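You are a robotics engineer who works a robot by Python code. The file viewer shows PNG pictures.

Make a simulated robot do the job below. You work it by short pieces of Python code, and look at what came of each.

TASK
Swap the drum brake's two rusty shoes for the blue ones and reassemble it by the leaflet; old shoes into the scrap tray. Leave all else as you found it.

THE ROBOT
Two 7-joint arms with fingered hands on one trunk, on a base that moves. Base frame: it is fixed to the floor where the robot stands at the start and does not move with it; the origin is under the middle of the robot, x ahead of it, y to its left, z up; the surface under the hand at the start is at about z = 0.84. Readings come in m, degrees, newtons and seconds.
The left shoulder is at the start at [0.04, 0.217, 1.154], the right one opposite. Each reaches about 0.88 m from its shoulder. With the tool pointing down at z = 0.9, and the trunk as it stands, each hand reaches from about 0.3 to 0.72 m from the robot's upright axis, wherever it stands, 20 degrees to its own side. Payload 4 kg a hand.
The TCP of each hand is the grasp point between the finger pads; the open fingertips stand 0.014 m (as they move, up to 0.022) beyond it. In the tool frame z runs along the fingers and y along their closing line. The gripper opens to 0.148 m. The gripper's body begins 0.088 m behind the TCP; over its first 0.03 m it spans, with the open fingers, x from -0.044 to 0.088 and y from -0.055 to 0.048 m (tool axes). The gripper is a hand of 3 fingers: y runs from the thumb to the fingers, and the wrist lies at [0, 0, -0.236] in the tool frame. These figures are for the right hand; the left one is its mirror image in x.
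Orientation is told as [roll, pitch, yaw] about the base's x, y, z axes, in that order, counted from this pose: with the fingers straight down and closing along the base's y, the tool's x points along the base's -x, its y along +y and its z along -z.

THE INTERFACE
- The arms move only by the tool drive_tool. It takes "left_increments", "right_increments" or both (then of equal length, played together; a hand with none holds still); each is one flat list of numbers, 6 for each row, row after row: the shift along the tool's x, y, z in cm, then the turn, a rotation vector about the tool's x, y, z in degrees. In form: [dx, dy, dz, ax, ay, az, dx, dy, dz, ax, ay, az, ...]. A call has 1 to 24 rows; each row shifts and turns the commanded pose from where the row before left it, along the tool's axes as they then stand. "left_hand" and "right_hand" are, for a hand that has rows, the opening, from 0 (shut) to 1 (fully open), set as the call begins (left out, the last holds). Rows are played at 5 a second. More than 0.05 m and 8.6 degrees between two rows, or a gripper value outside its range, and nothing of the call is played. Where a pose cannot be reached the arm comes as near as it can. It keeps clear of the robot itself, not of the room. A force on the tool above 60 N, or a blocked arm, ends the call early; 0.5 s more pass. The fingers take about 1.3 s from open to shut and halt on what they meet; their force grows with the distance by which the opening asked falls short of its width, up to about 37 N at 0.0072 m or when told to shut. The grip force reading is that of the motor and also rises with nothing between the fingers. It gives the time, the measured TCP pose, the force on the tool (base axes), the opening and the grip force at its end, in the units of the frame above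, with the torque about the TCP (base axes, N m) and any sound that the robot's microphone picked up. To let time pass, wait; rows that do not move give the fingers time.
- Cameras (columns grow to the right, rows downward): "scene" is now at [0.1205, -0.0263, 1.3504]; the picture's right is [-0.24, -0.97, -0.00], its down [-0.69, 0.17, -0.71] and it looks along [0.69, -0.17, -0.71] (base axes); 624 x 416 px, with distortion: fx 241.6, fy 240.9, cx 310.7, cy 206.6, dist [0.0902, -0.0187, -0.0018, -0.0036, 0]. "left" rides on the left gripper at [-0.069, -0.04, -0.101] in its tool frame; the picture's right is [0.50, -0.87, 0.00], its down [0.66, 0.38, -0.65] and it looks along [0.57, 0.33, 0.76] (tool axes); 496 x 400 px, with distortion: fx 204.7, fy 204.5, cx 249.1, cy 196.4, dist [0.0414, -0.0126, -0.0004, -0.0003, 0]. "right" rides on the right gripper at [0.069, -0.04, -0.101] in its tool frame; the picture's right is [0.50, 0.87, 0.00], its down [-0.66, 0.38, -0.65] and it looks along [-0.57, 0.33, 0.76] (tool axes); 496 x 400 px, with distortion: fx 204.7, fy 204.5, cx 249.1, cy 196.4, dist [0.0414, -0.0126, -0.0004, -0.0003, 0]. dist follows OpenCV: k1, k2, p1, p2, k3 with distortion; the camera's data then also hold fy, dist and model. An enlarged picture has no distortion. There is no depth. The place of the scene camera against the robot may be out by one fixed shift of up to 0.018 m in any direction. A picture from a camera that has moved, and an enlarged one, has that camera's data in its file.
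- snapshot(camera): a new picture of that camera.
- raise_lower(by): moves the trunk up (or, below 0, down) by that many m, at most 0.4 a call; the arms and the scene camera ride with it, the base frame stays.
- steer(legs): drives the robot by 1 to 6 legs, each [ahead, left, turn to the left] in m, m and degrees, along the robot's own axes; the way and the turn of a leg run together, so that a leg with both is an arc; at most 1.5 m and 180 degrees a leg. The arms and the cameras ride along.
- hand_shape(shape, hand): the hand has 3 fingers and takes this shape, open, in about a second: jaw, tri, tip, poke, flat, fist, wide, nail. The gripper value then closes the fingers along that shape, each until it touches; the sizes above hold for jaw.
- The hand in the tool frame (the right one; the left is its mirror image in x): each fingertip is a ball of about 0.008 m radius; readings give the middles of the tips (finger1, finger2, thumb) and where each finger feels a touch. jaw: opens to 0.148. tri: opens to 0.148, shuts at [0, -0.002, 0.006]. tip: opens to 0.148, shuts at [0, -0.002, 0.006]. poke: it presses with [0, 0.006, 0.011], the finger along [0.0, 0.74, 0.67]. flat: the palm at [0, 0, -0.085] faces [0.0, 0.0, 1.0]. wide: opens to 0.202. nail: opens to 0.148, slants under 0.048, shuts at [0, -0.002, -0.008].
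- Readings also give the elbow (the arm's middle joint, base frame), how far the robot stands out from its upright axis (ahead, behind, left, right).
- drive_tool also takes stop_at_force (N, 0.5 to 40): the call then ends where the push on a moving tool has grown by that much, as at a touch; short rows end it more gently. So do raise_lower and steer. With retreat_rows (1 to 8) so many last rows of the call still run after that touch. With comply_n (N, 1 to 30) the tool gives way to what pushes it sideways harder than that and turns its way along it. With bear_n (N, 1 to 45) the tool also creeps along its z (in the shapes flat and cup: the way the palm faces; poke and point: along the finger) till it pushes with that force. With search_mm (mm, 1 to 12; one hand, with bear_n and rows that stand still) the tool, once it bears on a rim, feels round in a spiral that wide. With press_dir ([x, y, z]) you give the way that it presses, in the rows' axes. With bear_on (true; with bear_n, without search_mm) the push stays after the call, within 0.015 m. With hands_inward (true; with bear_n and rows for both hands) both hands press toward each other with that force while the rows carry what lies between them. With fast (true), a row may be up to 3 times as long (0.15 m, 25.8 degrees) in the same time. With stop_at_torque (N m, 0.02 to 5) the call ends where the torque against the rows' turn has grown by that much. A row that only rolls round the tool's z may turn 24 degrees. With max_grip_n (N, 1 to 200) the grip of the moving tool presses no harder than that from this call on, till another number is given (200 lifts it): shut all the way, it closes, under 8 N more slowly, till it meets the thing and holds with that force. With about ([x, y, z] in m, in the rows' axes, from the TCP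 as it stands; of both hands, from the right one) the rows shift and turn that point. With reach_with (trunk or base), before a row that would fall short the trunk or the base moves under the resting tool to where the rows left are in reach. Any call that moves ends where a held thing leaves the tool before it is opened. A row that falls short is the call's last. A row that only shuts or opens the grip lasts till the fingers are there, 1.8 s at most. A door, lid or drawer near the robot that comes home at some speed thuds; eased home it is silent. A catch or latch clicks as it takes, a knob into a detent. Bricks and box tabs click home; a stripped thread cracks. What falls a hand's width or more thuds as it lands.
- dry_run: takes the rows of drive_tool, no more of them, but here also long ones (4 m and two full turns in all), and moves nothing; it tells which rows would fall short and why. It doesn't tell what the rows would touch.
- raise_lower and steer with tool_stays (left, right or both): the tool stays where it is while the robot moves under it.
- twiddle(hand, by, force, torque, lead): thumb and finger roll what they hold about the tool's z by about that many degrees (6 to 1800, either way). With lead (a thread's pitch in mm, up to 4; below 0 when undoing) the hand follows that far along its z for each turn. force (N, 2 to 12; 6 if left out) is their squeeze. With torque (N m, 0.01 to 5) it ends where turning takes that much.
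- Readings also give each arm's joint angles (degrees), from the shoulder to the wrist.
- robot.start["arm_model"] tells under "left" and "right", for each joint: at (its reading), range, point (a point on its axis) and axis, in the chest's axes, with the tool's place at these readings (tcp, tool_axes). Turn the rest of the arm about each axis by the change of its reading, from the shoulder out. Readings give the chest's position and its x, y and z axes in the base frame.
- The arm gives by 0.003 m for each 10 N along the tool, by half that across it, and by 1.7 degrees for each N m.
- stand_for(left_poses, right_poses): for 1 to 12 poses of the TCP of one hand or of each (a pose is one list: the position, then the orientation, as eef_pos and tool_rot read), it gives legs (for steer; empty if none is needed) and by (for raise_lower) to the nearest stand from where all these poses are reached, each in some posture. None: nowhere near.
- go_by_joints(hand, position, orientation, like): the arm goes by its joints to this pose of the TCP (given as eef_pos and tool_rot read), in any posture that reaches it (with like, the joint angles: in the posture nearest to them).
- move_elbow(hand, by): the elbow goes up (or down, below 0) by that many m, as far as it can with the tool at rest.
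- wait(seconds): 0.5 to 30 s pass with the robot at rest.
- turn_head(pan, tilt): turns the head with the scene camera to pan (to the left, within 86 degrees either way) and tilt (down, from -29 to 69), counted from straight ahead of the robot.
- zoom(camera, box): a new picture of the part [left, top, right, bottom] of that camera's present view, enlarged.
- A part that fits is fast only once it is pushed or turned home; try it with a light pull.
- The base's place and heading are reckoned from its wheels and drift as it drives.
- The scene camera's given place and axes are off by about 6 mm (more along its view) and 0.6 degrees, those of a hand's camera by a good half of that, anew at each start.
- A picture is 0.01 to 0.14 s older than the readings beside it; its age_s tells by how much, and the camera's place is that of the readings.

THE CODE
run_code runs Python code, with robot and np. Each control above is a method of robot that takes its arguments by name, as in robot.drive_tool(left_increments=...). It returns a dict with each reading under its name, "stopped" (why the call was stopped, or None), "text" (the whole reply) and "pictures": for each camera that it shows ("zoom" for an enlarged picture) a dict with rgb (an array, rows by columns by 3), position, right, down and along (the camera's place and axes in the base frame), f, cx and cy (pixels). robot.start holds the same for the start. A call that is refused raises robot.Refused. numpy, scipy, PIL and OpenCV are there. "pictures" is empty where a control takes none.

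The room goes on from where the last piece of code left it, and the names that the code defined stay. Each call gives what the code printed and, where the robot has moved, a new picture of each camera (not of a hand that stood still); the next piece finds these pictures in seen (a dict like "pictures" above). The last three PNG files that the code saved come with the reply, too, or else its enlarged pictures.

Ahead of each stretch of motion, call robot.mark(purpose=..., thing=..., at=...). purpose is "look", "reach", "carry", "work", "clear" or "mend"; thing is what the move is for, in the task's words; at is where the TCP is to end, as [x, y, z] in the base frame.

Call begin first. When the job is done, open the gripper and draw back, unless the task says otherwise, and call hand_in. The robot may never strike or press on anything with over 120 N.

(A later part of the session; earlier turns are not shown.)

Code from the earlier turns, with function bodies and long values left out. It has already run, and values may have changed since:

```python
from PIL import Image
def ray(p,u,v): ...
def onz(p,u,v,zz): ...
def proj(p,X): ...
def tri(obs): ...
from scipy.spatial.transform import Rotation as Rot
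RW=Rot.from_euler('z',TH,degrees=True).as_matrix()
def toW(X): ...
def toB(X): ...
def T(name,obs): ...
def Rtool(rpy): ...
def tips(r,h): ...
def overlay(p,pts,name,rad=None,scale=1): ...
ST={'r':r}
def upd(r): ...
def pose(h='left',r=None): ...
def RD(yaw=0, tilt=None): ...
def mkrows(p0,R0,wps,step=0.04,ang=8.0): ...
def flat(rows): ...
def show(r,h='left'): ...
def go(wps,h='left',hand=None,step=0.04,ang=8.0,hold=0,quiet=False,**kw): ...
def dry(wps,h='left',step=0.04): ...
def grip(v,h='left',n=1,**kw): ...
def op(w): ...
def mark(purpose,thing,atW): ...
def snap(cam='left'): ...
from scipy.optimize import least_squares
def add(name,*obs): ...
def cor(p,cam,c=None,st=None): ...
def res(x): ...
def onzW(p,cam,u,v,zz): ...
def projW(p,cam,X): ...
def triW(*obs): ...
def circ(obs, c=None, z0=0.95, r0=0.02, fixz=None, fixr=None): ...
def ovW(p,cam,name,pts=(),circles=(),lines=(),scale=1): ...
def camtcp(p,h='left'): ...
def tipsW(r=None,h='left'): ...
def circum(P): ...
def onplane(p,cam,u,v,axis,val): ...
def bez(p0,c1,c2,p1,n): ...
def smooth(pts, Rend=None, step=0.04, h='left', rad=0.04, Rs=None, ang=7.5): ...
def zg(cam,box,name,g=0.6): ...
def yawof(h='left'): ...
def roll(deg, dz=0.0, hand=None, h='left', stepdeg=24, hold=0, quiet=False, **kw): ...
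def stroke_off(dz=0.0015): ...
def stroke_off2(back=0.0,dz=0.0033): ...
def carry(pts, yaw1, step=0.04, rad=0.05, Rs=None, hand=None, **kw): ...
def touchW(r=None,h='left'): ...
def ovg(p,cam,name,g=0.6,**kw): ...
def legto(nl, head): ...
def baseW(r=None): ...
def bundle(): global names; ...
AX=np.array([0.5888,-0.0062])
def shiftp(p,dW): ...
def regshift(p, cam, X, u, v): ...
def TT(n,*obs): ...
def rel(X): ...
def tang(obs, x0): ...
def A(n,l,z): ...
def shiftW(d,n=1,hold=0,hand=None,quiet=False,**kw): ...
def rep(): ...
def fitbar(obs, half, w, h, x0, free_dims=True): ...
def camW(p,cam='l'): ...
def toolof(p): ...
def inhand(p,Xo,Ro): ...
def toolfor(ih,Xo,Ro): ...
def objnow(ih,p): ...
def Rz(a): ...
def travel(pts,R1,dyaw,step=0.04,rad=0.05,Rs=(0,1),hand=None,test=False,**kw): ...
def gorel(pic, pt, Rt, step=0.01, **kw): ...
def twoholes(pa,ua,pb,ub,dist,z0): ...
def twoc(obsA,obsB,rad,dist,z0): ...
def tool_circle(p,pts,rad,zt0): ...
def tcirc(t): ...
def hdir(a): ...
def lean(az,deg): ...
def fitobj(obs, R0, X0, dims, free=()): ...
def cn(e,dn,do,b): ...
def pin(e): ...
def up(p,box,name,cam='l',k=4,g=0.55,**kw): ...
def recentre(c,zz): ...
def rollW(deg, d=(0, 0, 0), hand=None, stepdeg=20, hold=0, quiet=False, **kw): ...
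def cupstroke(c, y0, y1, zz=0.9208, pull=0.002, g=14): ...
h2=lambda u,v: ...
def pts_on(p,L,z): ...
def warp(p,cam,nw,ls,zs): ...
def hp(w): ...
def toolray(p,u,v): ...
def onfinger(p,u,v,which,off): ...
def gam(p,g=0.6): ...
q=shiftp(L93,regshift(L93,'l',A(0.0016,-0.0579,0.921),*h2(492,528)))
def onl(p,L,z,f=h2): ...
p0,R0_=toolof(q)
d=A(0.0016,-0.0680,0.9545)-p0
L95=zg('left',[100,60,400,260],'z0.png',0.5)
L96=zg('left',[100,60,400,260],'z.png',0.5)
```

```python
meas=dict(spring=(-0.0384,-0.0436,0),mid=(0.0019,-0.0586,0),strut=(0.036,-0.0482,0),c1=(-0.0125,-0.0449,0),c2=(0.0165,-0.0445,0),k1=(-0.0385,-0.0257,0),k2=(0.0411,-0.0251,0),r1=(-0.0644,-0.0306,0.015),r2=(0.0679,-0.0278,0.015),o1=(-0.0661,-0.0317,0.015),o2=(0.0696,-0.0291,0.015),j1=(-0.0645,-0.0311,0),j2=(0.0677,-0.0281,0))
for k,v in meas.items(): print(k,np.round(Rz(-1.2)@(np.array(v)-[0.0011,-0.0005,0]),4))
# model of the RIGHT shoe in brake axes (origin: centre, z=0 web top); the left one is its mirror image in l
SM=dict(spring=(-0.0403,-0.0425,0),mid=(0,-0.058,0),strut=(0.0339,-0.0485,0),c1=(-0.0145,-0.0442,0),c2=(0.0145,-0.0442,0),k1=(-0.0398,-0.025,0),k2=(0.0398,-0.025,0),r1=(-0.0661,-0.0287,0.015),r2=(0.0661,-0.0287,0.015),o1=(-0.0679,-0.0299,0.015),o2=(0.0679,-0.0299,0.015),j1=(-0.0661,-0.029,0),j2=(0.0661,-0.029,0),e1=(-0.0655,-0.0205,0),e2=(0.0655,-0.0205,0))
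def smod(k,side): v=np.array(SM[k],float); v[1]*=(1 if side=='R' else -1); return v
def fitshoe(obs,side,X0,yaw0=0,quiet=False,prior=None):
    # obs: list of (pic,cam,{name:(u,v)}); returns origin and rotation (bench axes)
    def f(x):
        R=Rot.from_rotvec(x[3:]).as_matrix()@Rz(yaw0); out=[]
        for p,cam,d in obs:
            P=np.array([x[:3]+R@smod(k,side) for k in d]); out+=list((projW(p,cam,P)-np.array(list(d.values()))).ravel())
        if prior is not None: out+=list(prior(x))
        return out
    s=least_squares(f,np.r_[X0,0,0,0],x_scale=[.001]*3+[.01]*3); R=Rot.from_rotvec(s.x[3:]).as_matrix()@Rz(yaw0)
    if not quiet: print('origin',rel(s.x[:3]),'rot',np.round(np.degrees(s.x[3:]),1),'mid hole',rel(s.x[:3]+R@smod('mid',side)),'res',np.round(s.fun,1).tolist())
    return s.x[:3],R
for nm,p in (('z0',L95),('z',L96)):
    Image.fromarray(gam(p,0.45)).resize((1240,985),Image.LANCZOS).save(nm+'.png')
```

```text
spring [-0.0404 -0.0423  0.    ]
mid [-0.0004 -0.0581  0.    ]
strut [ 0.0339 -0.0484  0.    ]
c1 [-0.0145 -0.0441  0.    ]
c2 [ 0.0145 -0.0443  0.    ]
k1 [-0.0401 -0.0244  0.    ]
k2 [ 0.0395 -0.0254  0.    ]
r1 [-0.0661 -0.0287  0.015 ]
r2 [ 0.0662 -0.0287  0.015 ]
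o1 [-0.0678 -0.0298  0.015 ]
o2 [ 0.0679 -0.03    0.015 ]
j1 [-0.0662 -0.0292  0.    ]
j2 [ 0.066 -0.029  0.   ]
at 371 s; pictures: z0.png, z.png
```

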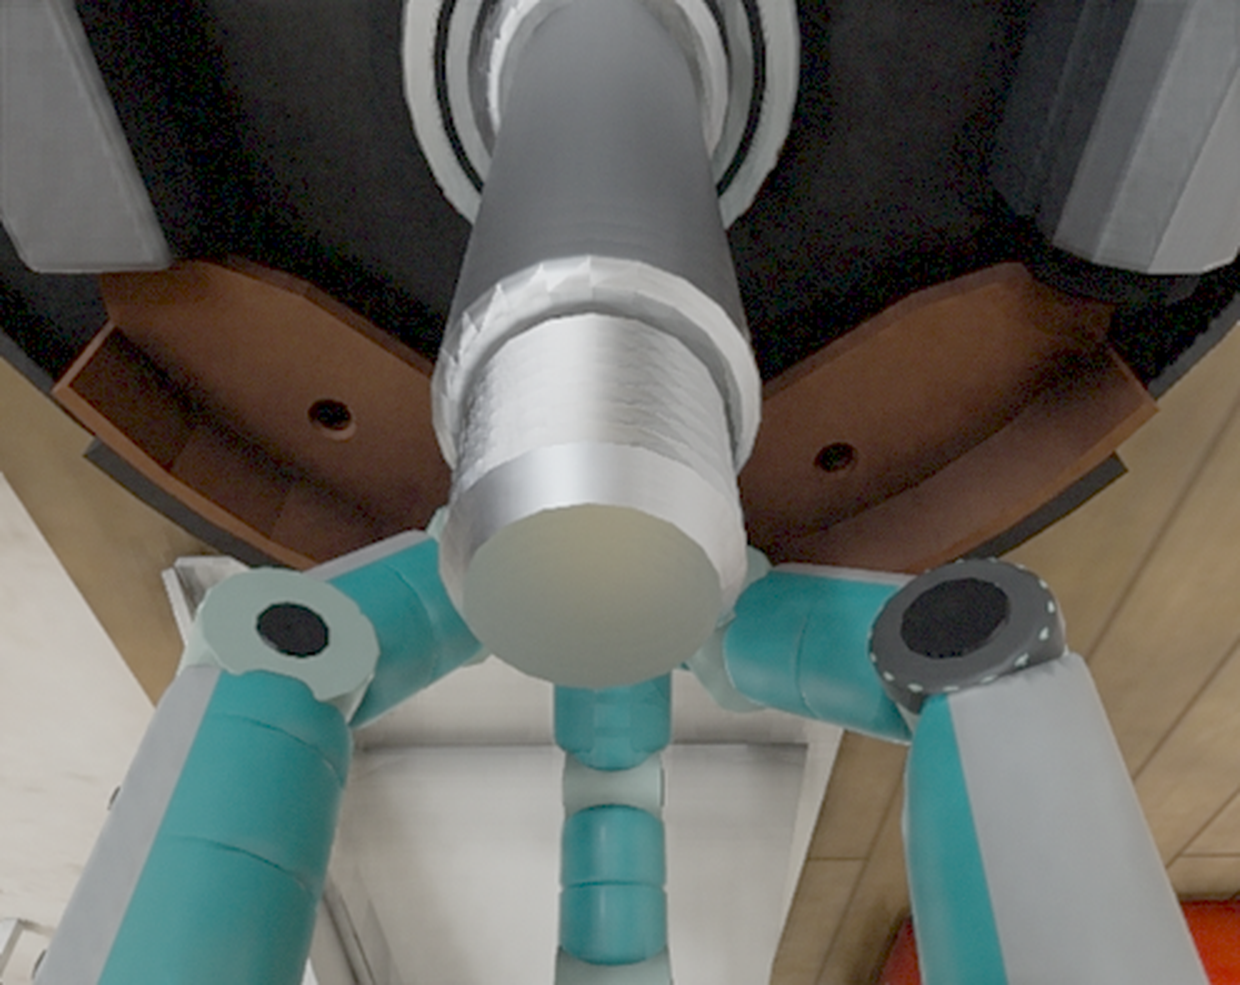

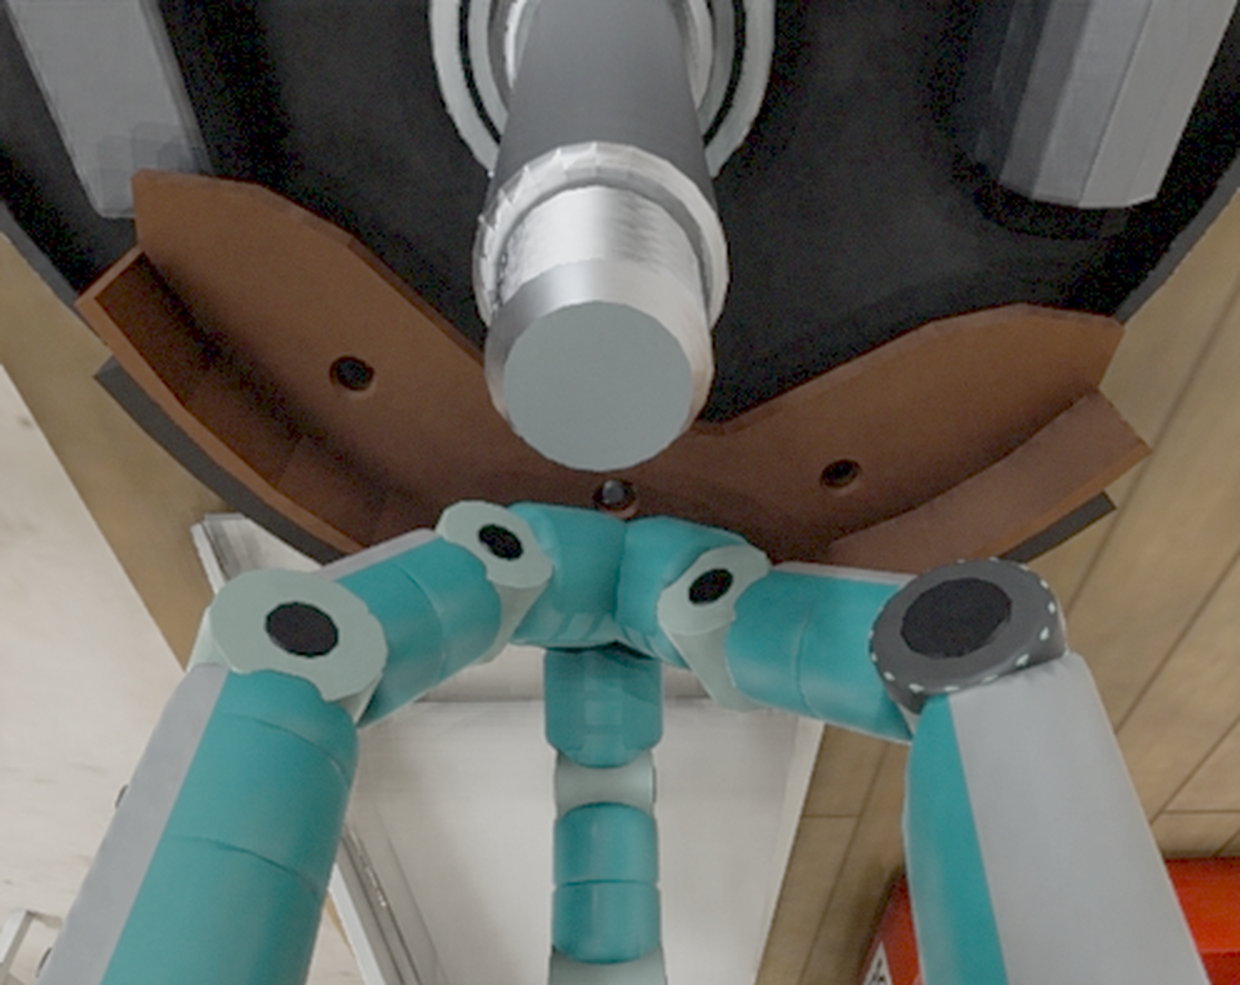

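```python
def sc(d,k): return {n:((u+0.5)/k-0.5,(v+0.5)/k-0.5) for n,(u,v) in d.items()}
d95=sc(dict(spring=(331,420),strut=(836,459),r1=(68,386),o1=(53,391),j1=(121,329),o2=(1159,408),j2=(1108,343),k1=(303,294),k2=(921,305)),2.5)
d96=sc(dict(spring=(352,377),mid=(615,499),strut=(840,476),r1=(94,299),o1=(77,302),j1=(145,254),o2=(1151,451),r2=(1141,441),j2=(1097,388),k1=(349,246),k2=(935,330),c2=(722,436)),2.5)
X95,R95=fitshoe([(L95,'l',d95)],'R',A(0,0,0.905))
X96,R96=fitshoe([(L96,'l',d96)],'R',A(0,0,0.925))
for X,R,p in ((X95,R95,L95),(X96,R96,L96)):
    pt,Rt=toolof(p); g=X+R@np.array([0,-0.075,0.015]); print('rim top mid in tool',np.round(Rt.T@(g-pt),4),'tool in shoe',np.round(R.T@(pt-X),4),'tool z in shoe',np.round(R.T@Rt[:,2],3))
print([rel(X96+R96@smod(k,'R')) for k in ('e1','e2')])
```

```text
origin [0.0016 0.0007 0.9058] rot [ 0.1 -1.2 -0. ] mid hole [ 0.0015 -0.0573  0.9057] res [0.8, -1.3, -0.0, -0.1, -0.8, -0.9, 1.2, 0.5, -1.5, -1.1, 1.8, 0.1, -0.6, -1.1, 0.9, 2.4, -1.8, 1.4]
origin [ 0.0102 -0.0006  0.9183] rot [-3.6 -1.  -7.9] mid hole [ 0.0021 -0.0579  0.9219] res [0.4, -0.8, 0.2, -0.2, -0.6, -0.6, -0.7, -1.2, 0.8, 0.8, -0.3, -0.7, -0.0, -0.5, 0.9, -0.4, -0.0, -0.1, -0.6, 1.9, -0.6, 2.3, 0.5, -0.6]
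rim top mid in tool [ 0.0056  0.0032 -0.001 ] tool in shoe [-0.0001 -0.0687  0.0132] tool z in shoe [-0.018 -0.12  -0.993]
rim top mid in tool [0.0041 0.0039 0.0001] tool in shoe [ 0.0005 -0.0694  0.0148] tool z in shoe [-0.004 -0.058 -0.998]
[array([-0.0575, -0.0119,  0.9182]), array([ 0.0722, -0.0299,  0.921 ])]
at 371 s; pictures: none, as the robot has not moved
```

```python
r=go([(pose()[0]+[0,0,0.008],None,0.004),(pose()[0]+[0.008,0.002,0.032],None,0.012)],hold=3); rep()
L97=zg('left',[100,60,400,260],'z.png',0.5)
Image.fromarray(gam(L97,0.45)).resize((1240,985),Image.LANCZOS).save('z.png')
```

```text
left t 372.2 W [ 0.5992 -0.0711  0.9708] rpy [  3.4   6.3 120.4] F [-0.6  0.7 -1.8] M [-0.06 -0.01  0.04] w 0.0137 g 29.7 stop None
    {'left_mean force': [0.31, 0.27, -1.59], 'left_touch': [None, [0.0056, 0.0051, 0.0036], None], 'right_mean force': [-0.2, 0.01, 0.07], "left joints allow a turn about the tool's z of": [310.0, -90.0]}
tips [[0.0097, -0.0604, 0.9696], [0.0081, -0.0775, 0.9682], [0.0166, -0.0616, 0.969]] touch [[0.0088, -0.0727, 0.9681]]
at 372 s; pictures: scene, left, z.png
```

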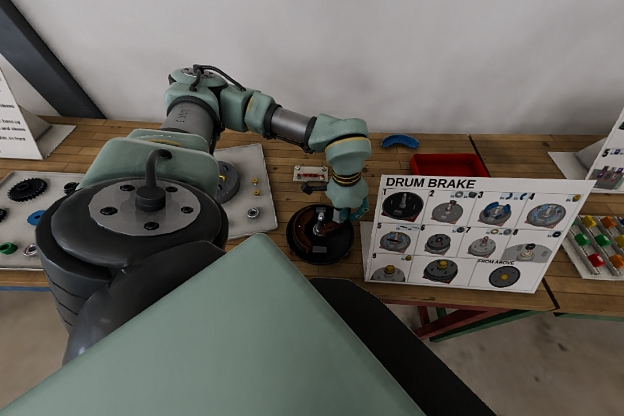

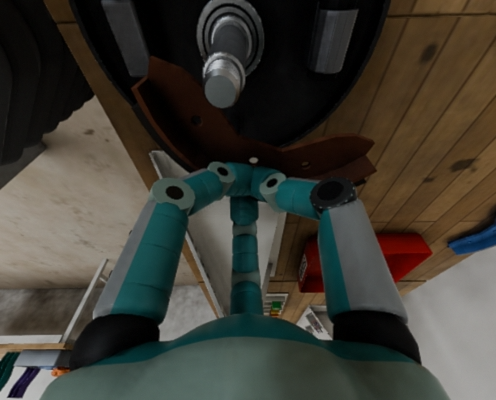

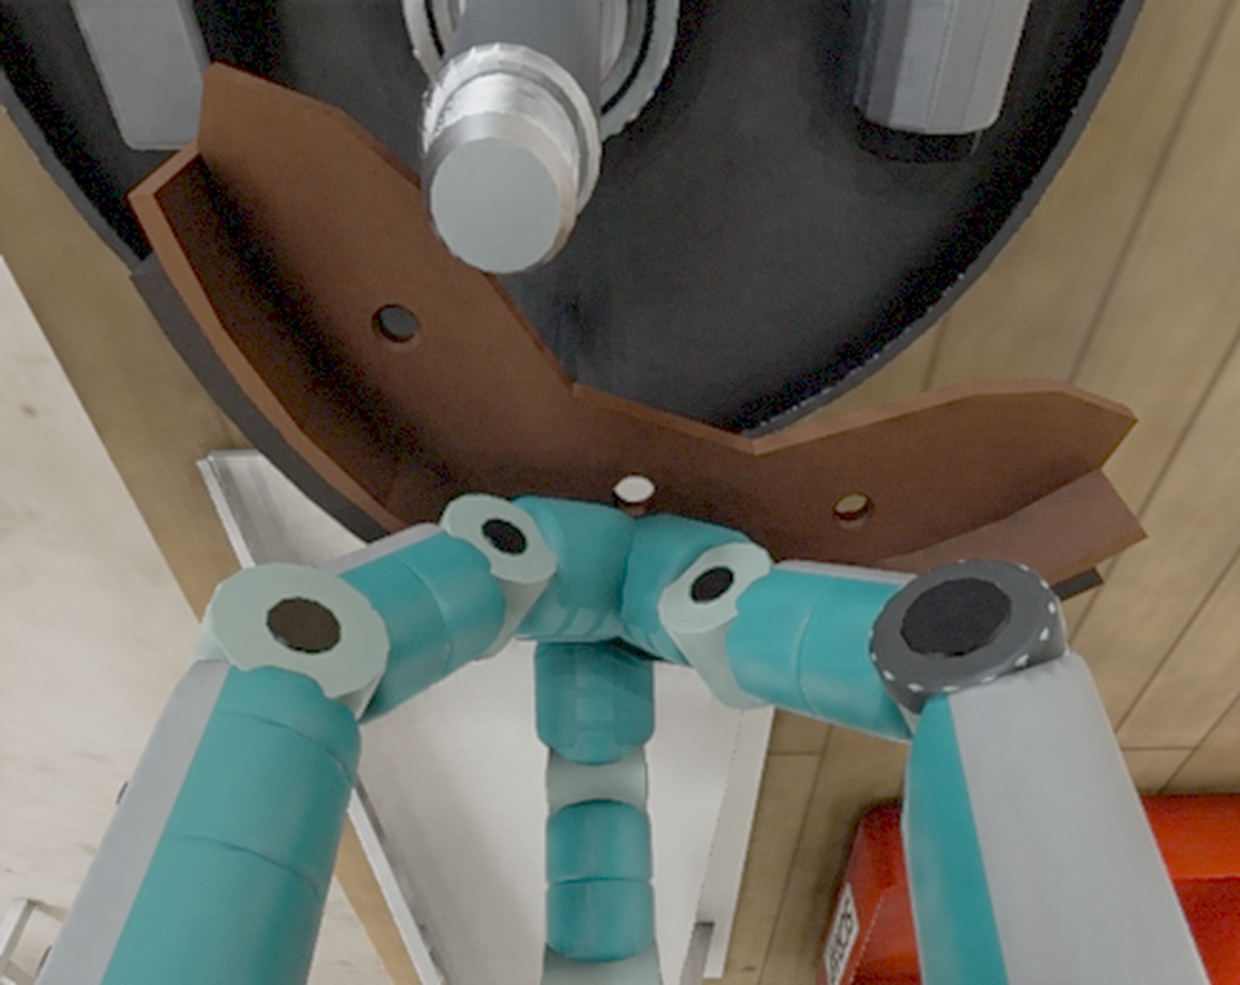

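```python
d97=sc(dict(spring=(395,326),mid=(634,496),strut=(853,510),r1=(150,194),o1=(129,194),j1=(201,154),o2=(1148,536),j2=(1101,472),k1=(330,108),c1=(574,391),c2=(754,452)),2.5)
X97,R97=fitshoe([(L97,'l',d97)],'R',A(0.02,0,0.95),yaw0=0)
pt,Rt=toolof(L97); print('tool in shoe',np.round(R97.T@(pt-X97),4),'tool z in shoe',np.round(R97.T@Rt[:,2],3))
print('tips in shoe',np.round((np.array(ST['r']['left_fingertips'])@Rt.T+pt-X97)@R97,4))
r=upd(robot.wait(seconds=1.5)); show(r)
L98=zg('left',[100,60,400,260],'z.png',0.5)
a=gam(L97,0.45).astype(int); b=gam(L98,0.45).astype(int)
Image.fromarray(np.stack([a[...,0],b[...,0],b[...,0]],2).astype(np.uint8)).resize((1240,985),Image.LANCZOS).save('z.png')
```

```text
origin [0.0287 0.0026 0.9536] rot [ -1.3 -10.  -14.9] mid hole [ 0.0137 -0.0534  0.9536] res [-4.6, -6.5, -5.0, -5.6, -3.0, -3.1, -6.4, -4.3, -3.4, -2.1, -1.1, -2.2, 2.6, 1.8, 7.0, -2.0, 26.6, 30.9, -8.5, -5.3, -6.4, -4.8]
tool in shoe [ 0.004  -0.0705  0.0167] tool z in shoe [-0.139 -0.118 -0.983]
tips in shoe [[ 0.0019 -0.0663  0.0159]
 [ 0.0046 -0.0832  0.014 ]
 [ 0.0087 -0.0657  0.014 ]]
left t 373.7 W [ 0.5992 -0.071   0.9705] rpy [  3.4   6.1 120.4] F [-1.   0.  -3.2] M [-0.02  0.01 -0.02] w 0.0137 g 30.0 stop None
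    {'left_mean force': [-0.08, -0.05, -2.16], 'left_touch': [None, [0.0061, 0.0051, 0.004], None], 'right_mean force': [0.09, -0.12, -0.03]}
at 374 s; pictures: scene, z.png
```

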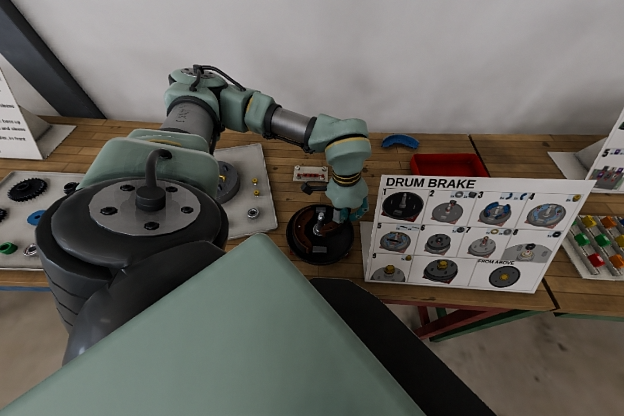

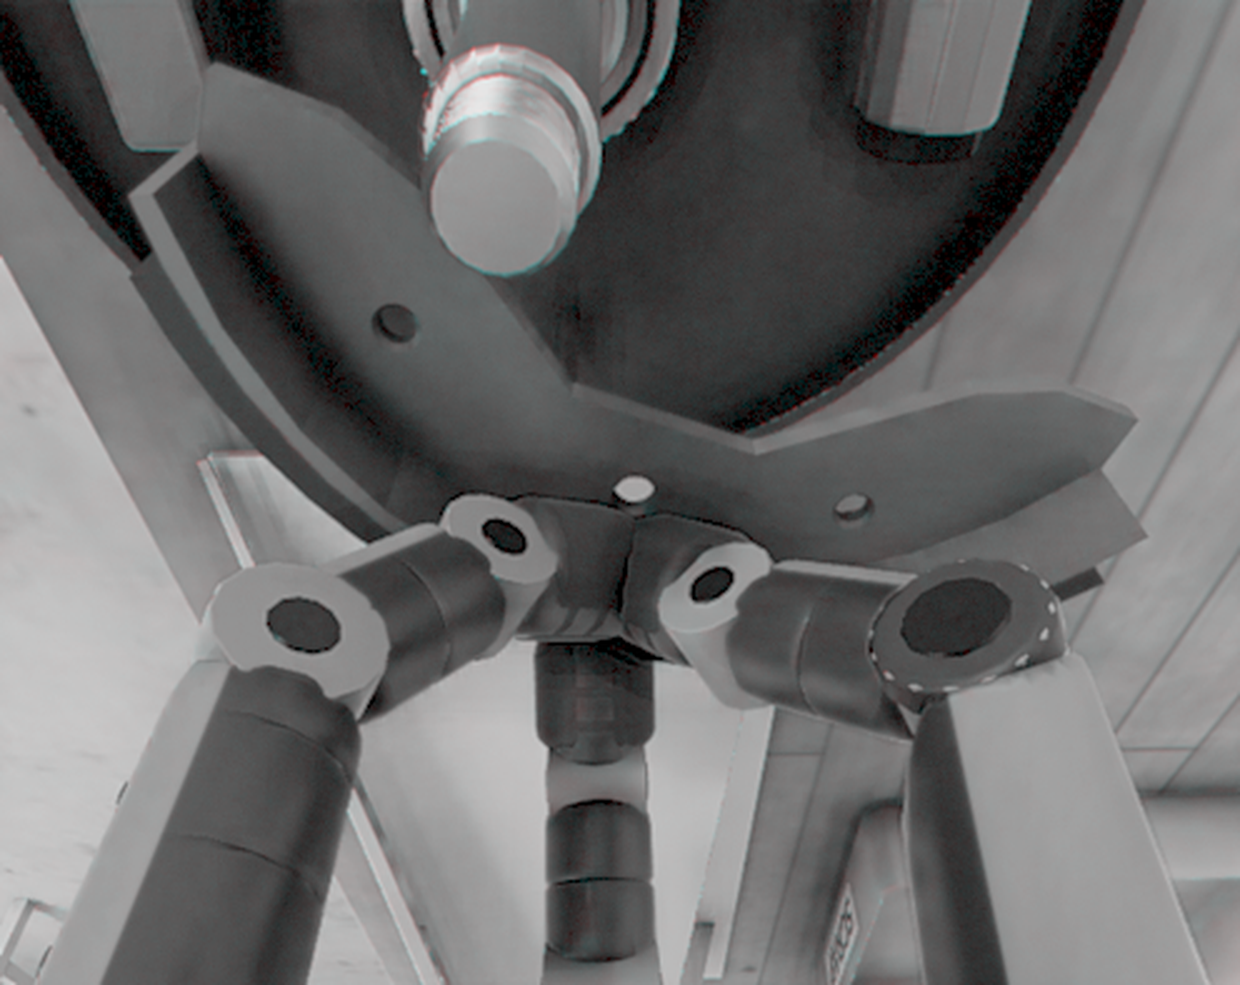

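```python
d97.pop('k1')
X97,R97=fitshoe([(L98,'l',d97)],'R',A(0.02,0,0.95),yaw0=0)
pt,Rt=toolof(L98); print('tips in shoe',np.round((np.array(ST['r']['left_fingertips'])@Rt.T+pt-X97)@R97,4))
IH=inhand(L98,X97,R97)
def shoepts(side):
    sg=1 if side=='R' else -1; P=[]
    for a in np.radians(np.linspace(-66.5,66.5,21)):
        for rr in (0.0718,0.080):
            for z in (0.015,-0.017): P.append([rr*np.sin(a),-sg*rr*np.cos(a),z])
    ch=['e1','k1','c1','c2','k2','e2']
    for a,b in zip(ch[:-1],ch[1:]):
        for t in np.linspace(0,1,7):
            for z in (0,-0.004): P.append((1-t)*smod(a,side)+t*smod(b,side)+[0,0,z])
    return np.array(P)
def shoeat(ih,pt,Rt,side): return pt+Rt@ih[0]+shoepts(side)@(Rt@ih[1]).T
def spclear(P):
    d=np.linalg.norm(P[:,:2]-AX,axis=1)-0.009; dz=np.maximum(P[:,2]-0.9865,0); return np.sqrt(np.maximum(d,0)**2+dz**2).min()
p,R=pose()
for dp,dy in (([0,0,0],0),([0.005,0,0.01],8),([0.012,0,0.02],16),([0.03,0,0.03],24),([0.05,0,0.035],30),([0.07,-0.005,0.035],36),([0.09,-0.01,0.035],40)):
    P=shoeat(IH,p+dp,Rz(dy)@R,'R'); print(dp,dy,'spindle',round(spclear(P),4),'low',P[:,2].min().round(4),'lmin',P[:,1].min().round(3),'at n',P[P[:,1].argmin(),0].round(3))
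```

```text
origin [0.0344 0.0003 0.953 ] rot [ -2.6  -1.8 -18.9] mid hole [ 0.0156 -0.0546  0.9553] res [0.5, -0.3, -0.1, 0.1, -0.4, -0.2, -0.4, -1.1, 1.1, 1.1, -0.6, -0.4, 0.1, 0.5, 0.3, -0.9, -0.7, 1.1, -0.0, 0.1]
tips in shoe [[-0.002  -0.0663  0.0137]
 [ 0.002  -0.0829  0.0115]
 [ 0.0049 -0.0652  0.0129]]
[0, 0, 0] 0 spindle 0.0067 low 0.9346 lmin -0.086 at n 0.624
[0.005, 0, 0.01] 8 spindle 0.011 low 0.9446 lmin -0.083 at n 0.622
[0.012, 0, 0.02] 16 spindle 0.0143 low 0.9546 lmin -0.082 at n 0.612
[0.03, 0, 0.03] 24 spindle 0.0149 low 0.9646 lmin -0.082 at n 0.622
[0.05, 0, 0.035] 30 spindle 0.0197 low 0.9696 lmin -0.083 at n 0.634
[0.07, -0.005, 0.035] 36 spindle 0.033 low 0.9696 lmin -0.09 at n 0.646
[0.09, -0.01, 0.035] 40 spindle 0.0477 low 0.9696 lmin -0.096 at n 0.667
at 374 s; pictures: none, as the robot has not moved
```

```python
p,R=pose()
W1=[(p+[0.005,0,0.01],Rz(8)@R,0.03),(p+[0.012,0,0.02],Rz(16)@R,0.03),(p+[0.03,0,0.03],Rz(24)@R,0.03),(p+[0.052,0,0.035],Rz(30)@R,0.03),(p+[0.078,-0.005,0.037],Rz(35)@R,0.03),(p+[0.108,-0.013,0.037],Rz(39)@R,0.04),(p+[0.138,-0.026,0.036],Rz(42)@R,0.04),(p+[0.165,-0.043,0.034],Rz(44)@R,0.04),(p+[0.183,-0.058,0.032],Rz(45)@R,0.04),(p+[0.19,-0.066,0.03],Rz(45)@R,0.04)]
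print(dry(W1[-1:]))
r=go(W1,ang=8.5); rep(); print(toW(r['left_elbow']),r['left_joint angles'],r['stands out'])
l1=legto([0.14,-0.11],-90); print(l1)
```

```text
every row is in reach
left fingertips at the last pose, as now bent (base frame): [[0.67, -0.429, 1.0], [0.675, -0.446, 0.998], [0.677, -0.429, 0.999]]
left t 376.2 W [ 0.7888 -0.1373  1.0002] rpy [  3.3   6.  165.3] F [ 0.7  0.4 -1.2] M [ 0.    0.   -0.02] w 0.0137 g 30.0 stop None
    {'left_touch': [None, [0.0062, 0.0042, 0.0037], None], "left joints allow a turn about the tool's z of": [300.0, -70.0]}
tips [[0.1962, -0.1284, 0.999], [0.2072, -0.1416, 0.9976], [0.2019, -0.1244, 0.9984]] touch [[0.2052, -0.137, 0.9974]]
[0.6737 0.1495 1.2398] [69.8, 50.4, -72.0, 85.9, -139.0, 102.9, 120.7] [0.616, 0.276, 0.554, 0.599]
[0.10882751511289167, -0.041232396510298426, -45.60000000000001]
at 376 s; pictures: scene, left
```

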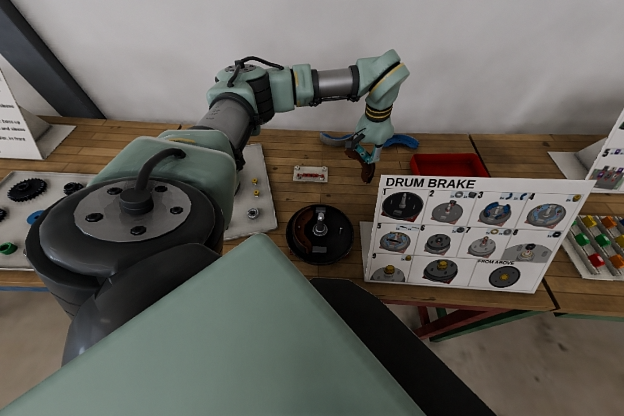

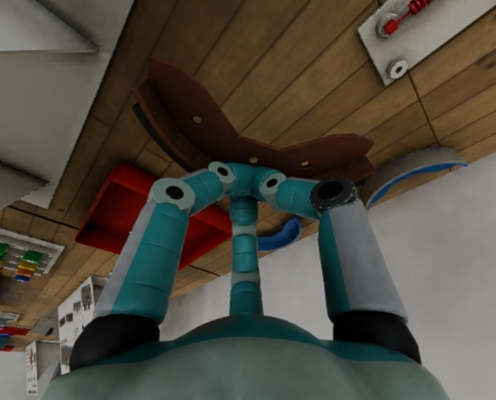

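```python
AM=robot.start['arm_model']['left']; print(AM)
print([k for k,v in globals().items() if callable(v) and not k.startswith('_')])
```

```text
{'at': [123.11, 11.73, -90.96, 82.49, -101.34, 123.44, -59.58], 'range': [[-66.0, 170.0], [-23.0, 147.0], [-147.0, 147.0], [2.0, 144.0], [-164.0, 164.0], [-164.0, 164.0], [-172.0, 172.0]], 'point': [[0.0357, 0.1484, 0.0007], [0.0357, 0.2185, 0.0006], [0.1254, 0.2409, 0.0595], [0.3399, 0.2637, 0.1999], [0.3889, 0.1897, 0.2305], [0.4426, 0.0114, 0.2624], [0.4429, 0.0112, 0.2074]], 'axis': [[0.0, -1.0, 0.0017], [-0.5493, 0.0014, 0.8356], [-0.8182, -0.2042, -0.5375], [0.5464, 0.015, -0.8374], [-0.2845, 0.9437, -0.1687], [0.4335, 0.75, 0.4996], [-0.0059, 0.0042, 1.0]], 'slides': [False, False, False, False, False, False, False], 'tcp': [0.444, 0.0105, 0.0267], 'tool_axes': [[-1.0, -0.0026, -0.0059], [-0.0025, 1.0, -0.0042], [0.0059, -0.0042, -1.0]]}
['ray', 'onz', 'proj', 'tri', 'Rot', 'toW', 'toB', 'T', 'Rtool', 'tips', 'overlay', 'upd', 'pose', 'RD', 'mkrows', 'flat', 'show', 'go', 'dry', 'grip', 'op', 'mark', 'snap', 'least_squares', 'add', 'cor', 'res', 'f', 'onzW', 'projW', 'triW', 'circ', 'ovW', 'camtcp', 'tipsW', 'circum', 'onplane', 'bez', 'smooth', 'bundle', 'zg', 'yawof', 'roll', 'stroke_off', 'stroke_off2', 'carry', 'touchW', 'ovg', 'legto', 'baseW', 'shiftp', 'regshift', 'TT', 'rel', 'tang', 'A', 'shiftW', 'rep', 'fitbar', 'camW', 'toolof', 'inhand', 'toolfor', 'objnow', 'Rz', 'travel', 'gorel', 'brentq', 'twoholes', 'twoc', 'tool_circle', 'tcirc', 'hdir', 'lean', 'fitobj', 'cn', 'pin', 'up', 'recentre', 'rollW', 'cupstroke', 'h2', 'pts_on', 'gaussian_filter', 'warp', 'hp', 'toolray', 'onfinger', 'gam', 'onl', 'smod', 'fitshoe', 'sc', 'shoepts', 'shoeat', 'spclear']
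at 376 s; pictures: none, as the robot has not moved
```

```python
AT=np.array(AM['at']); RG=np.array(AM['range']); PT=np.array(AM['point']); AXS=np.array(AM['axis']); AXS/=np.linalg.norm(AXS,axis=1)[:,None]
def fk(q,ch):
    # ch=(chest position, chest rotation) in bench axes; returns tcp, R, joint points
    Rr=np.eye(3); t=np.zeros(3); J=[]
    for i in range(7):
        J.append(Rr@PT[i]+t)
        Ri=Rot.from_rotvec(AXS[i]*np.radians(q[i]-AT[i])).as_matrix()
        t=Rr@(PT[i]-Ri@PT[i])+t; Rr=Rr@Ri
    U,_,Vt=np.linalg.svd(np.array(AM['tool_axes']).T)
    return ch[0]+ch[1]@(Rr@np.array(AM['tcp'])+t), ch[1]@Rr@(U@Vt), ch[0]+np.array(J)@ch[1].T
def chnow(r=None):
    r=r or ST['r']; return toW(r['chest position']),RW.T@np.array(r['chest axes']).T
def chat(n,l,head,z): return np.array([n,l,z])+Rz(head)@np.array([0.006,0.005,0]),Rz(head)
q0=np.array(ST['r']['left_joint angles']); t,Rt,J=fk(q0,chnow()); print(t,pose()[0],np.degrees(Rot.from_matrix(Rt@pose()[1].T).as_rotvec()).round(1)); print(J.round(3)); print(chnow()[0],baseW())
def ik(pt,Rt,ch,qs,ez=None,w=0.002):
    def f(q):
        t,R,J=fk(q,ch); out=list((t-pt)*1000)+list(np.degrees(Rot.from_matrix(R@Rt.T).as_rotvec())*3)+list((q-qs)*w)
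        if ez is not None: out.append((J[3,2]-ez)*30)
        return out
    s=least_squares(f,np.clip(qs,RG[:,0]+2.1,RG[:,1]-2.1),bounds=(RG[:,0]+2,RG[:,1]-2)); return s.x,np.linalg.norm(s.fun[:6])
LEAF=np.array([[0.47+0.15*a,l,0.845+0.26*a] for a in np.linspace(0,1,14) for l in np.linspace(-0.135,-0.555,22)])
def segd(P,a,b):
    t=np.clip((P-a)@(b-a)/((b-a)@(b-a)),0,1); return np.linalg.norm(P-(a+t[:,None]*(b-a)),axis=1).min()
def armclear(J): return round(min(segd(LEAF,J[1],J[3]),segd(LEAF,J[3],J[5]),segd(LEAF,J[5],J[6])),3)
def probe(nm,pt,Rt,ch,qs,ez=None):
    q,e=ik(np.array(pt),Rt,ch,qs,ez); J=fk(q,ch)[2]; print(nm,'err',round(e,1),'q',q.round(0),'elbow',J[3].round(3),'leaf',armclear(J)); return q
p,R=pose(); q=q0
for n,l,hd in ((0.138,-0.05,-67),(0.14,-0.11,-90),(0.165,-0.19,-90),(0.19,-0.26,-90)):
    q=probe('drive',p,R,chat(n,l,hd,1.314),q)
chD=chat(0.19,-0.26,-90,1.314)
qb=probe('bin',[0.86,-0.47,0.88],RD(185,lean(150,5)),chD,q)
for zc in (1.314,1.26,1.22,1.18):
  for ln in (5,8,11,14):
    probe(f'blue2 z{zc} lean{ln}',[1.058,-0.300,0.870],RD(207,lean(177,ln)),chat(0.19,-0.26,-90,zc),qb)
```

```text
[ 0.7877 -0.1353  1.0023] [ 0.7888 -0.1373  1.0002] [-0.3 -0.2 -0.1]
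[[ 0.272  0.081  1.317]
 [ 0.321  0.131  1.317]
 [ 0.427  0.146  1.292]
 [ 0.679  0.15   1.237]
 [ 0.726  0.07   1.232]
 [ 0.767 -0.115  1.236]
 [ 0.772 -0.12   1.182]]
[ 0.1433 -0.0003  1.3162] [  0.1359   0.0033 -44.4   ]
drive err 0.0 q [  65.   94.  -83.  108. -121.   80.  135.] elbow [0.698 0.14  1.317] leaf 0.171
drive err 0.0 q [  76.  137. -107.  112. -111.   66.  123.] elbow [0.634 0.091 1.363] leaf 0.171
drive err 0.0 q [  66.  145. -114.  115. -100.   48.  117.] elbow [0.621 0.032 1.418] leaf 0.171
drive err 0.0 q [  51.  145. -127.  114.  -70.   22.  100.] elbow [ 0.643 -0.068  1.479] leaf 0.171
bin err 0.0 q [  61.   98. -108.   91. -103.   46.  167.] elbow [ 0.779 -0.277  1.317] leaf 0.211
blue2 z1.314 lean5 err 7.8 q [   6.   75. -119.   11.    6.   69.   95.] elbow [ 0.76  -0.3    1.196] leaf 0.132
blue2 z1.314 lean8 err 0.8 q [ -2.  76. -88.  11. -18.  66.  98.] elbow [ 0.76  -0.3    1.195] leaf 0.131
blue2 z1.314 lean11 err 0.0 q [  4.  84. -98.  31.  -7.  49. 102.] elbow [ 0.773 -0.303  1.245] leaf 0.167
blue2 z1.314 lean14 err 0.0 q [  17.   87. -112.   40.   -1.   39.  102.] elbow [ 0.777 -0.305  1.265] leaf 0.18
blue2 z1.26 lean5 err 0.0 q [   8.   85. -103.   22.  -13.   69.   96.] elbow [ 0.775 -0.303  1.201] leaf 0.12
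blue2 z1.26 lean8 err 0.0 q [  56.   92. -142.   35.  -19.   56.  103.] elbow [ 0.779 -0.295  1.236] leaf 0.141
blue2 z1.26 lean11 err 0.0 q [ 100.  105. -141.   44.  -80.   59.  125.] elbow [ 0.771 -0.23   1.223] leaf 0.133
blue2 z1.26 lean14 err 0.0 q [  92.  106. -136.   50.  -80.   52.  132.] elbow [ 0.77  -0.219  1.235] leaf 0.14
blue2 z1.22 lean5 err 0.0 q [  96.  101. -138.   33.  -76.   74.  112.] elbow [ 0.776 -0.255  1.192] leaf 0.099
blue2 z1.22 lean8 err 0.0 q [  85.  104. -127.   42.  -77.   67.  120.] elbow [ 0.774 -0.235  1.207] leaf 0.108
blue2 z1.22 lean11 err 0.0 q [  81.  107. -122.   49.  -80.   61.  127.] elbow [ 0.771 -0.219  1.216] leaf 0.113
blue2 z1.22 lean14 err 0.0 q [  78.  109. -120.   55.  -83.   56.  134.] elbow [ 0.768 -0.208  1.224] leaf 0.118
blue2 z1.18 lean5 err 0.0 q [  76.  104. -115.   38.  -80.   78.  113.] elbow [ 0.775 -0.241  1.182] leaf 0.077
blue2 z1.18 lean8 err 0.0 q [  74.  107. -111.   46.  -82.   72.  121.] elbow [ 0.771 -0.223  1.192] leaf 0.082
blue2 z1.18 lean11 err 0.0 q [  72.  109. -109.   52.  -84.   66.  127.] elbow [ 0.767 -0.208  1.2  ] leaf 0.087
blue2 z1.18 lean14 err 0.0 q [  70.  112. -108.   58.  -86.   61.  134.] elbow [ 0.764 -0.197  1.207] leaf 0.091
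at 376 s; pictures: none, as the robot has not moved
```

```python
L99=zg('left',[60,140,320,300],'z.png',0.55); Image.fromarray(gam(L99,0.55)).resize((1240,985),Image.LANCZOS).save('z.png')
S99=zg('scene',[395,135,505,200],'s.png',0.6); Image.fromarray(gam(S99,0.6)).resize((1248,828),Image.LANCZOS).save('s.png')
```

```text
at 376 s; pictures: z.png, s.png
```

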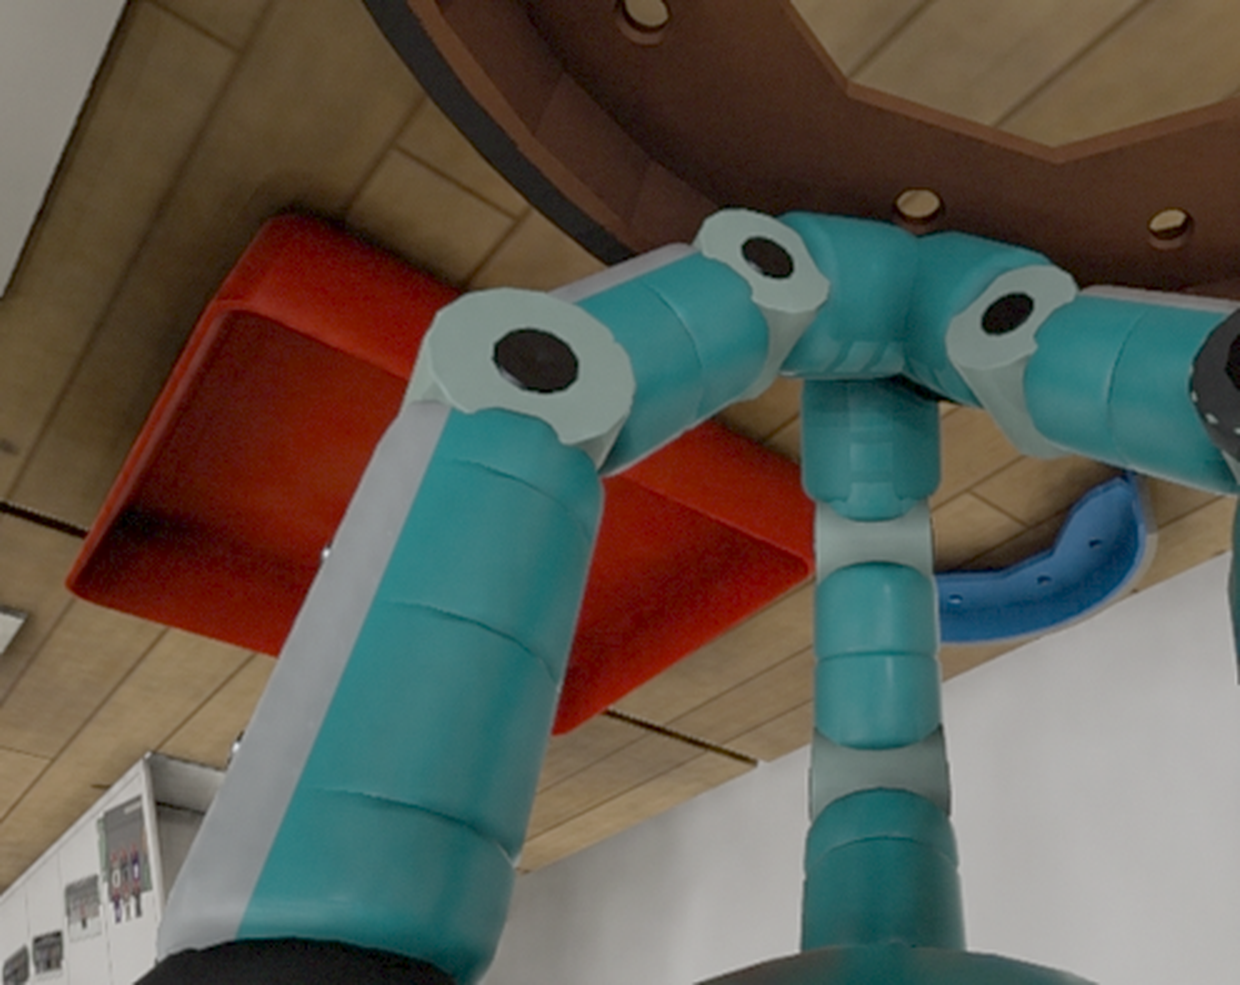

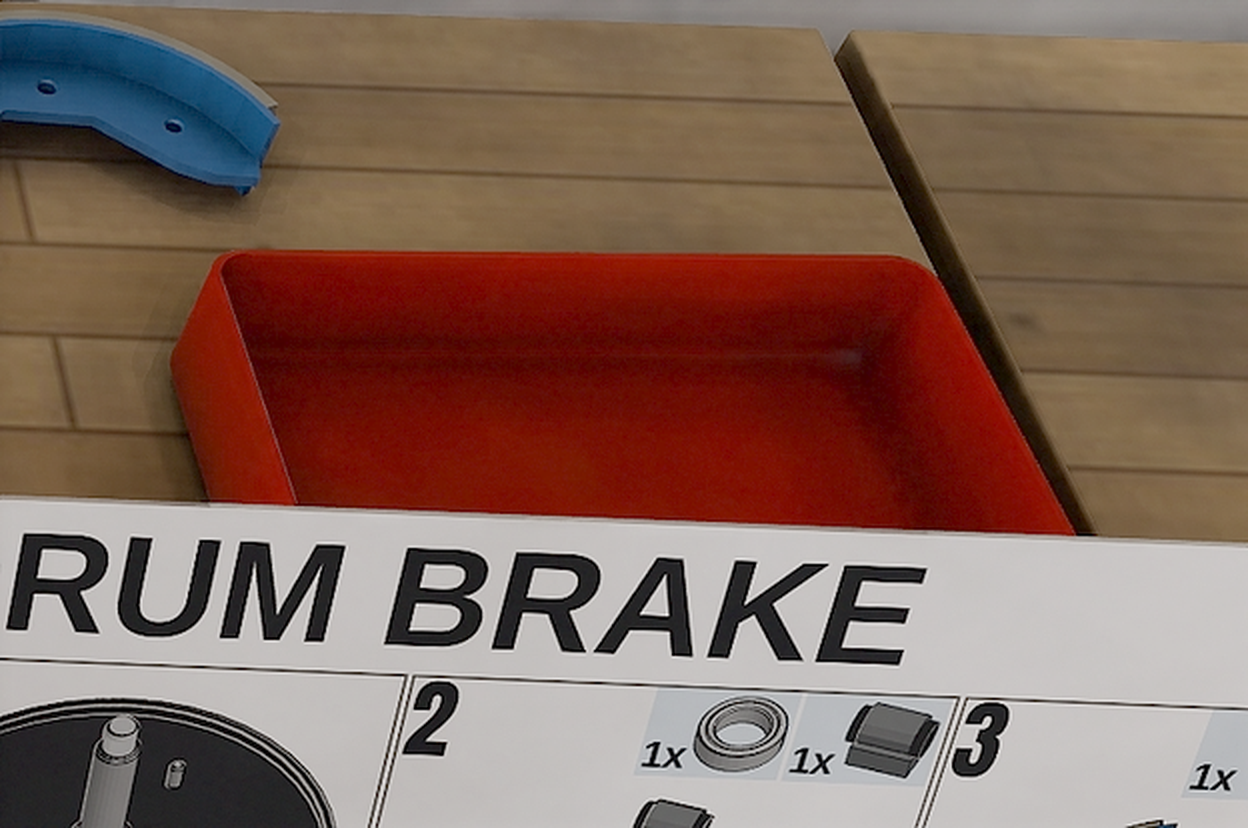

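```python
h25=lambda u,v:((u+0.5)/2.5-0.5,(v+0.5)/2.5-0.5)
print(triW(('l',L99,*h25(810,570)),('s',S99,*h2(222,254))),triW(('l',L99,*h25(560,735)),('s',S99,*h2(925,260))))
for z in (0.89,0.90): print(z,onl(L99,[(218,297),(70,585),(810,570),(560,735)],z,h25).round(3).tolist())
print('foot',onl(L99,[(275,215)],0.84,h25).round(3))
print('blue2 holes',triW(('l',L99,*h25(1045,580)),('s',S99,*h2(46,87))),triW(('l',L99,*h25(956,599)),('s',S99,*h2(174,126))))
```

```text
(array([ 0.9333, -0.3271,  0.8874]), array([0.1, 0.1])) (array([ 0.953 , -0.5449,  0.88  ]), array([0.5, 0.5]))
0.89 [[0.72, -0.333, 0.89], [0.733, -0.532, 0.89], [0.931, -0.324, 0.89], [0.943, -0.524, 0.89]]
0.9 [[0.72, -0.32, 0.9], [0.732, -0.51, 0.9], [0.921, -0.312, 0.9], [0.932, -0.502, 0.9]]
foot [[ 0.721 -0.347  0.84 ]]
blue2 holes (array([ 1.0508, -0.3004,  0.8531]), array([0.4, 0.4])) (array([ 1.0334, -0.34  ,  0.8534]), array([0.5, 0.5]))
at 376 s; pictures: none, as the robot has not moved
```

```python
BIN1=np.array([0.878,-0.487,0.877])
mark('carry','right rusty shoe',BIN1)
leg=legto([0.14,-0.05],-90); print(leg)
r=upd(robot.steer(legs=[leg],tool_stays='left')); show(r); print(baseW(),toW(r['left_elbow']),r['left_joint angles'],r['stands out'],chnow()[0])
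```

```text
[0.052028507783087645, -0.01735629234301599, -45.60000000000001]
left t 383.2 W [ 0.788  -0.1414  0.9999] rpy [  3.6   6.1 164.7] F [ 0.6 -0.1 -1.8] M [-0.03  0.01 -0.01] w 0.0136 g 30.3 stop None
    {'left_touch': [None, [0.0046, 0.0046, 0.0036], None]}
[  0.1448  -0.0502 -90.1   ] [0.6724 0.0671 1.4235] [54.8, 126.0, -99.4, 111.9, -99.6, 47.7, 136.7] [0.444, 0.276, 0.687, 0.595] [ 0.1459 -0.0496  1.3145]
at 383 s; pictures: scene, right, left
```

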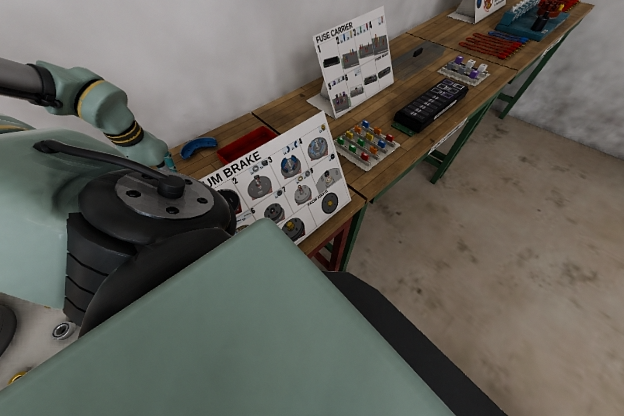

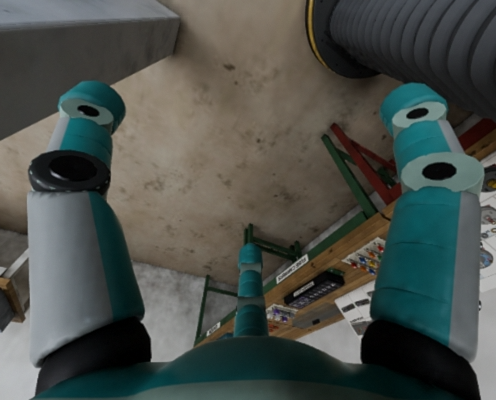

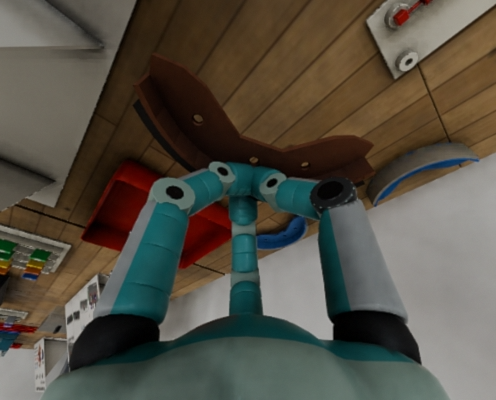

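```python
print('post',[toW(onz(seen['right'],u,v,0)).round(2) for u,v in ((180,18),(175,55))])
print('boss now',onzW(seen['left'],'l',408,60,0.854),'was (0.882,-0.0095)')
print('bench edge',[onzW(seen['scene'],'s',u,v,0.84).round(3) for u,v in ((365,203),(312,255),(470,110))])
# column: silhouette of the bellows seen by the right camera, as support distance from the robot's axis
b=baseW()
for u,v in ((335,45),(400,78),(490,112)):
    o,d=ray(seen['right'],u,v); o,d=toW(o),toW(d); nrm=np.array([-d[1],d[0]]); nrm/=np.linalg.norm(nrm); print(np.degrees(np.arctan2(nrm[1],nrm[0])).round(0)-b[2], ((o[:2]-b[:2])@nrm).round(3))
```

```text
post [array([-0.6 , -0.53,  0.  ]), array([-0.58, -0.69,  0.  ])]
boss now [ 0.8783 -0.0068  0.854 ] was (0.882,-0.0095)
bench edge [array([ 0.449, -0.585,  0.84 ]), array([ 0.43 , -0.327,  0.84 ]), array([ 0.476, -1.31 ,  0.84 ])]
195.1 -0.166
192.1 -0.191
192.1 -0.187
at 383 s; pictures: none, as the robot has not moved
```

```python
leg=legto([0.188,-0.26],-90); print(leg)
r=upd(robot.steer(legs=[leg])); show(r); print(baseW(),toW(r['left_elbow']),r['left_joint angles'])
if not r['stopped']:
    Rb=RD(165,lean(135,5))
    pts=[[0.868,-0.465,0.985],[BIN1[0]-0.003,BIN1[1]+0.003,0.945]]
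    print(travel(pts,Rb,0,rad=0.04,test=True))
    r=travel(pts,Rb,0,rad=0.04,step=0.035); print(toW(r['left_elbow']),r['left_joint angles'])
```

```text
[0.20976988407190203, 0.043335945734109135, 0.09999999999999432]
left t 385.8 W [ 0.8291 -0.347   1.0013] rpy [  3.6   6.1 164.8] F [-0.2  0.3 -1.8] M [-0.04  0.   -0.02] w 0.0136 g 29.9 stop None
    {'left_touch': [None, [0.0052, 0.0052, 0.0036], None]}
[  0.1858  -0.2563 -89.9   ] [ 0.7169 -0.1365  1.4255] [54.8, 126.1, -99.5, 111.9, -99.5, 47.6, 136.6]
every row is in reach
left fingertips at the last pose, as now bent (base frame): [[0.615, -0.782, 0.944], [0.618, -0.799, 0.942], [0.622, -0.782, 0.943]]
left t 388.2 W [ 0.875  -0.4844  0.9444] rpy [  2.6   4.3 165.1] F [-0.7 -0.1 -1.9] M [-0.03 -0.03 -0.03] w 0.0136 g 29.8 stop None
    {'left_touch': [None, [0.0049, 0.0049, 0.0036], None], "left joints allow a turn about the tool's z of": [300.0, -30.0]}
[ 0.765  -0.2649  1.3457] [49.7, 101.7, -88.5, 88.0, -96.9, 56.3, 134.7]
at 388 s; pictures: scene, right, left
```

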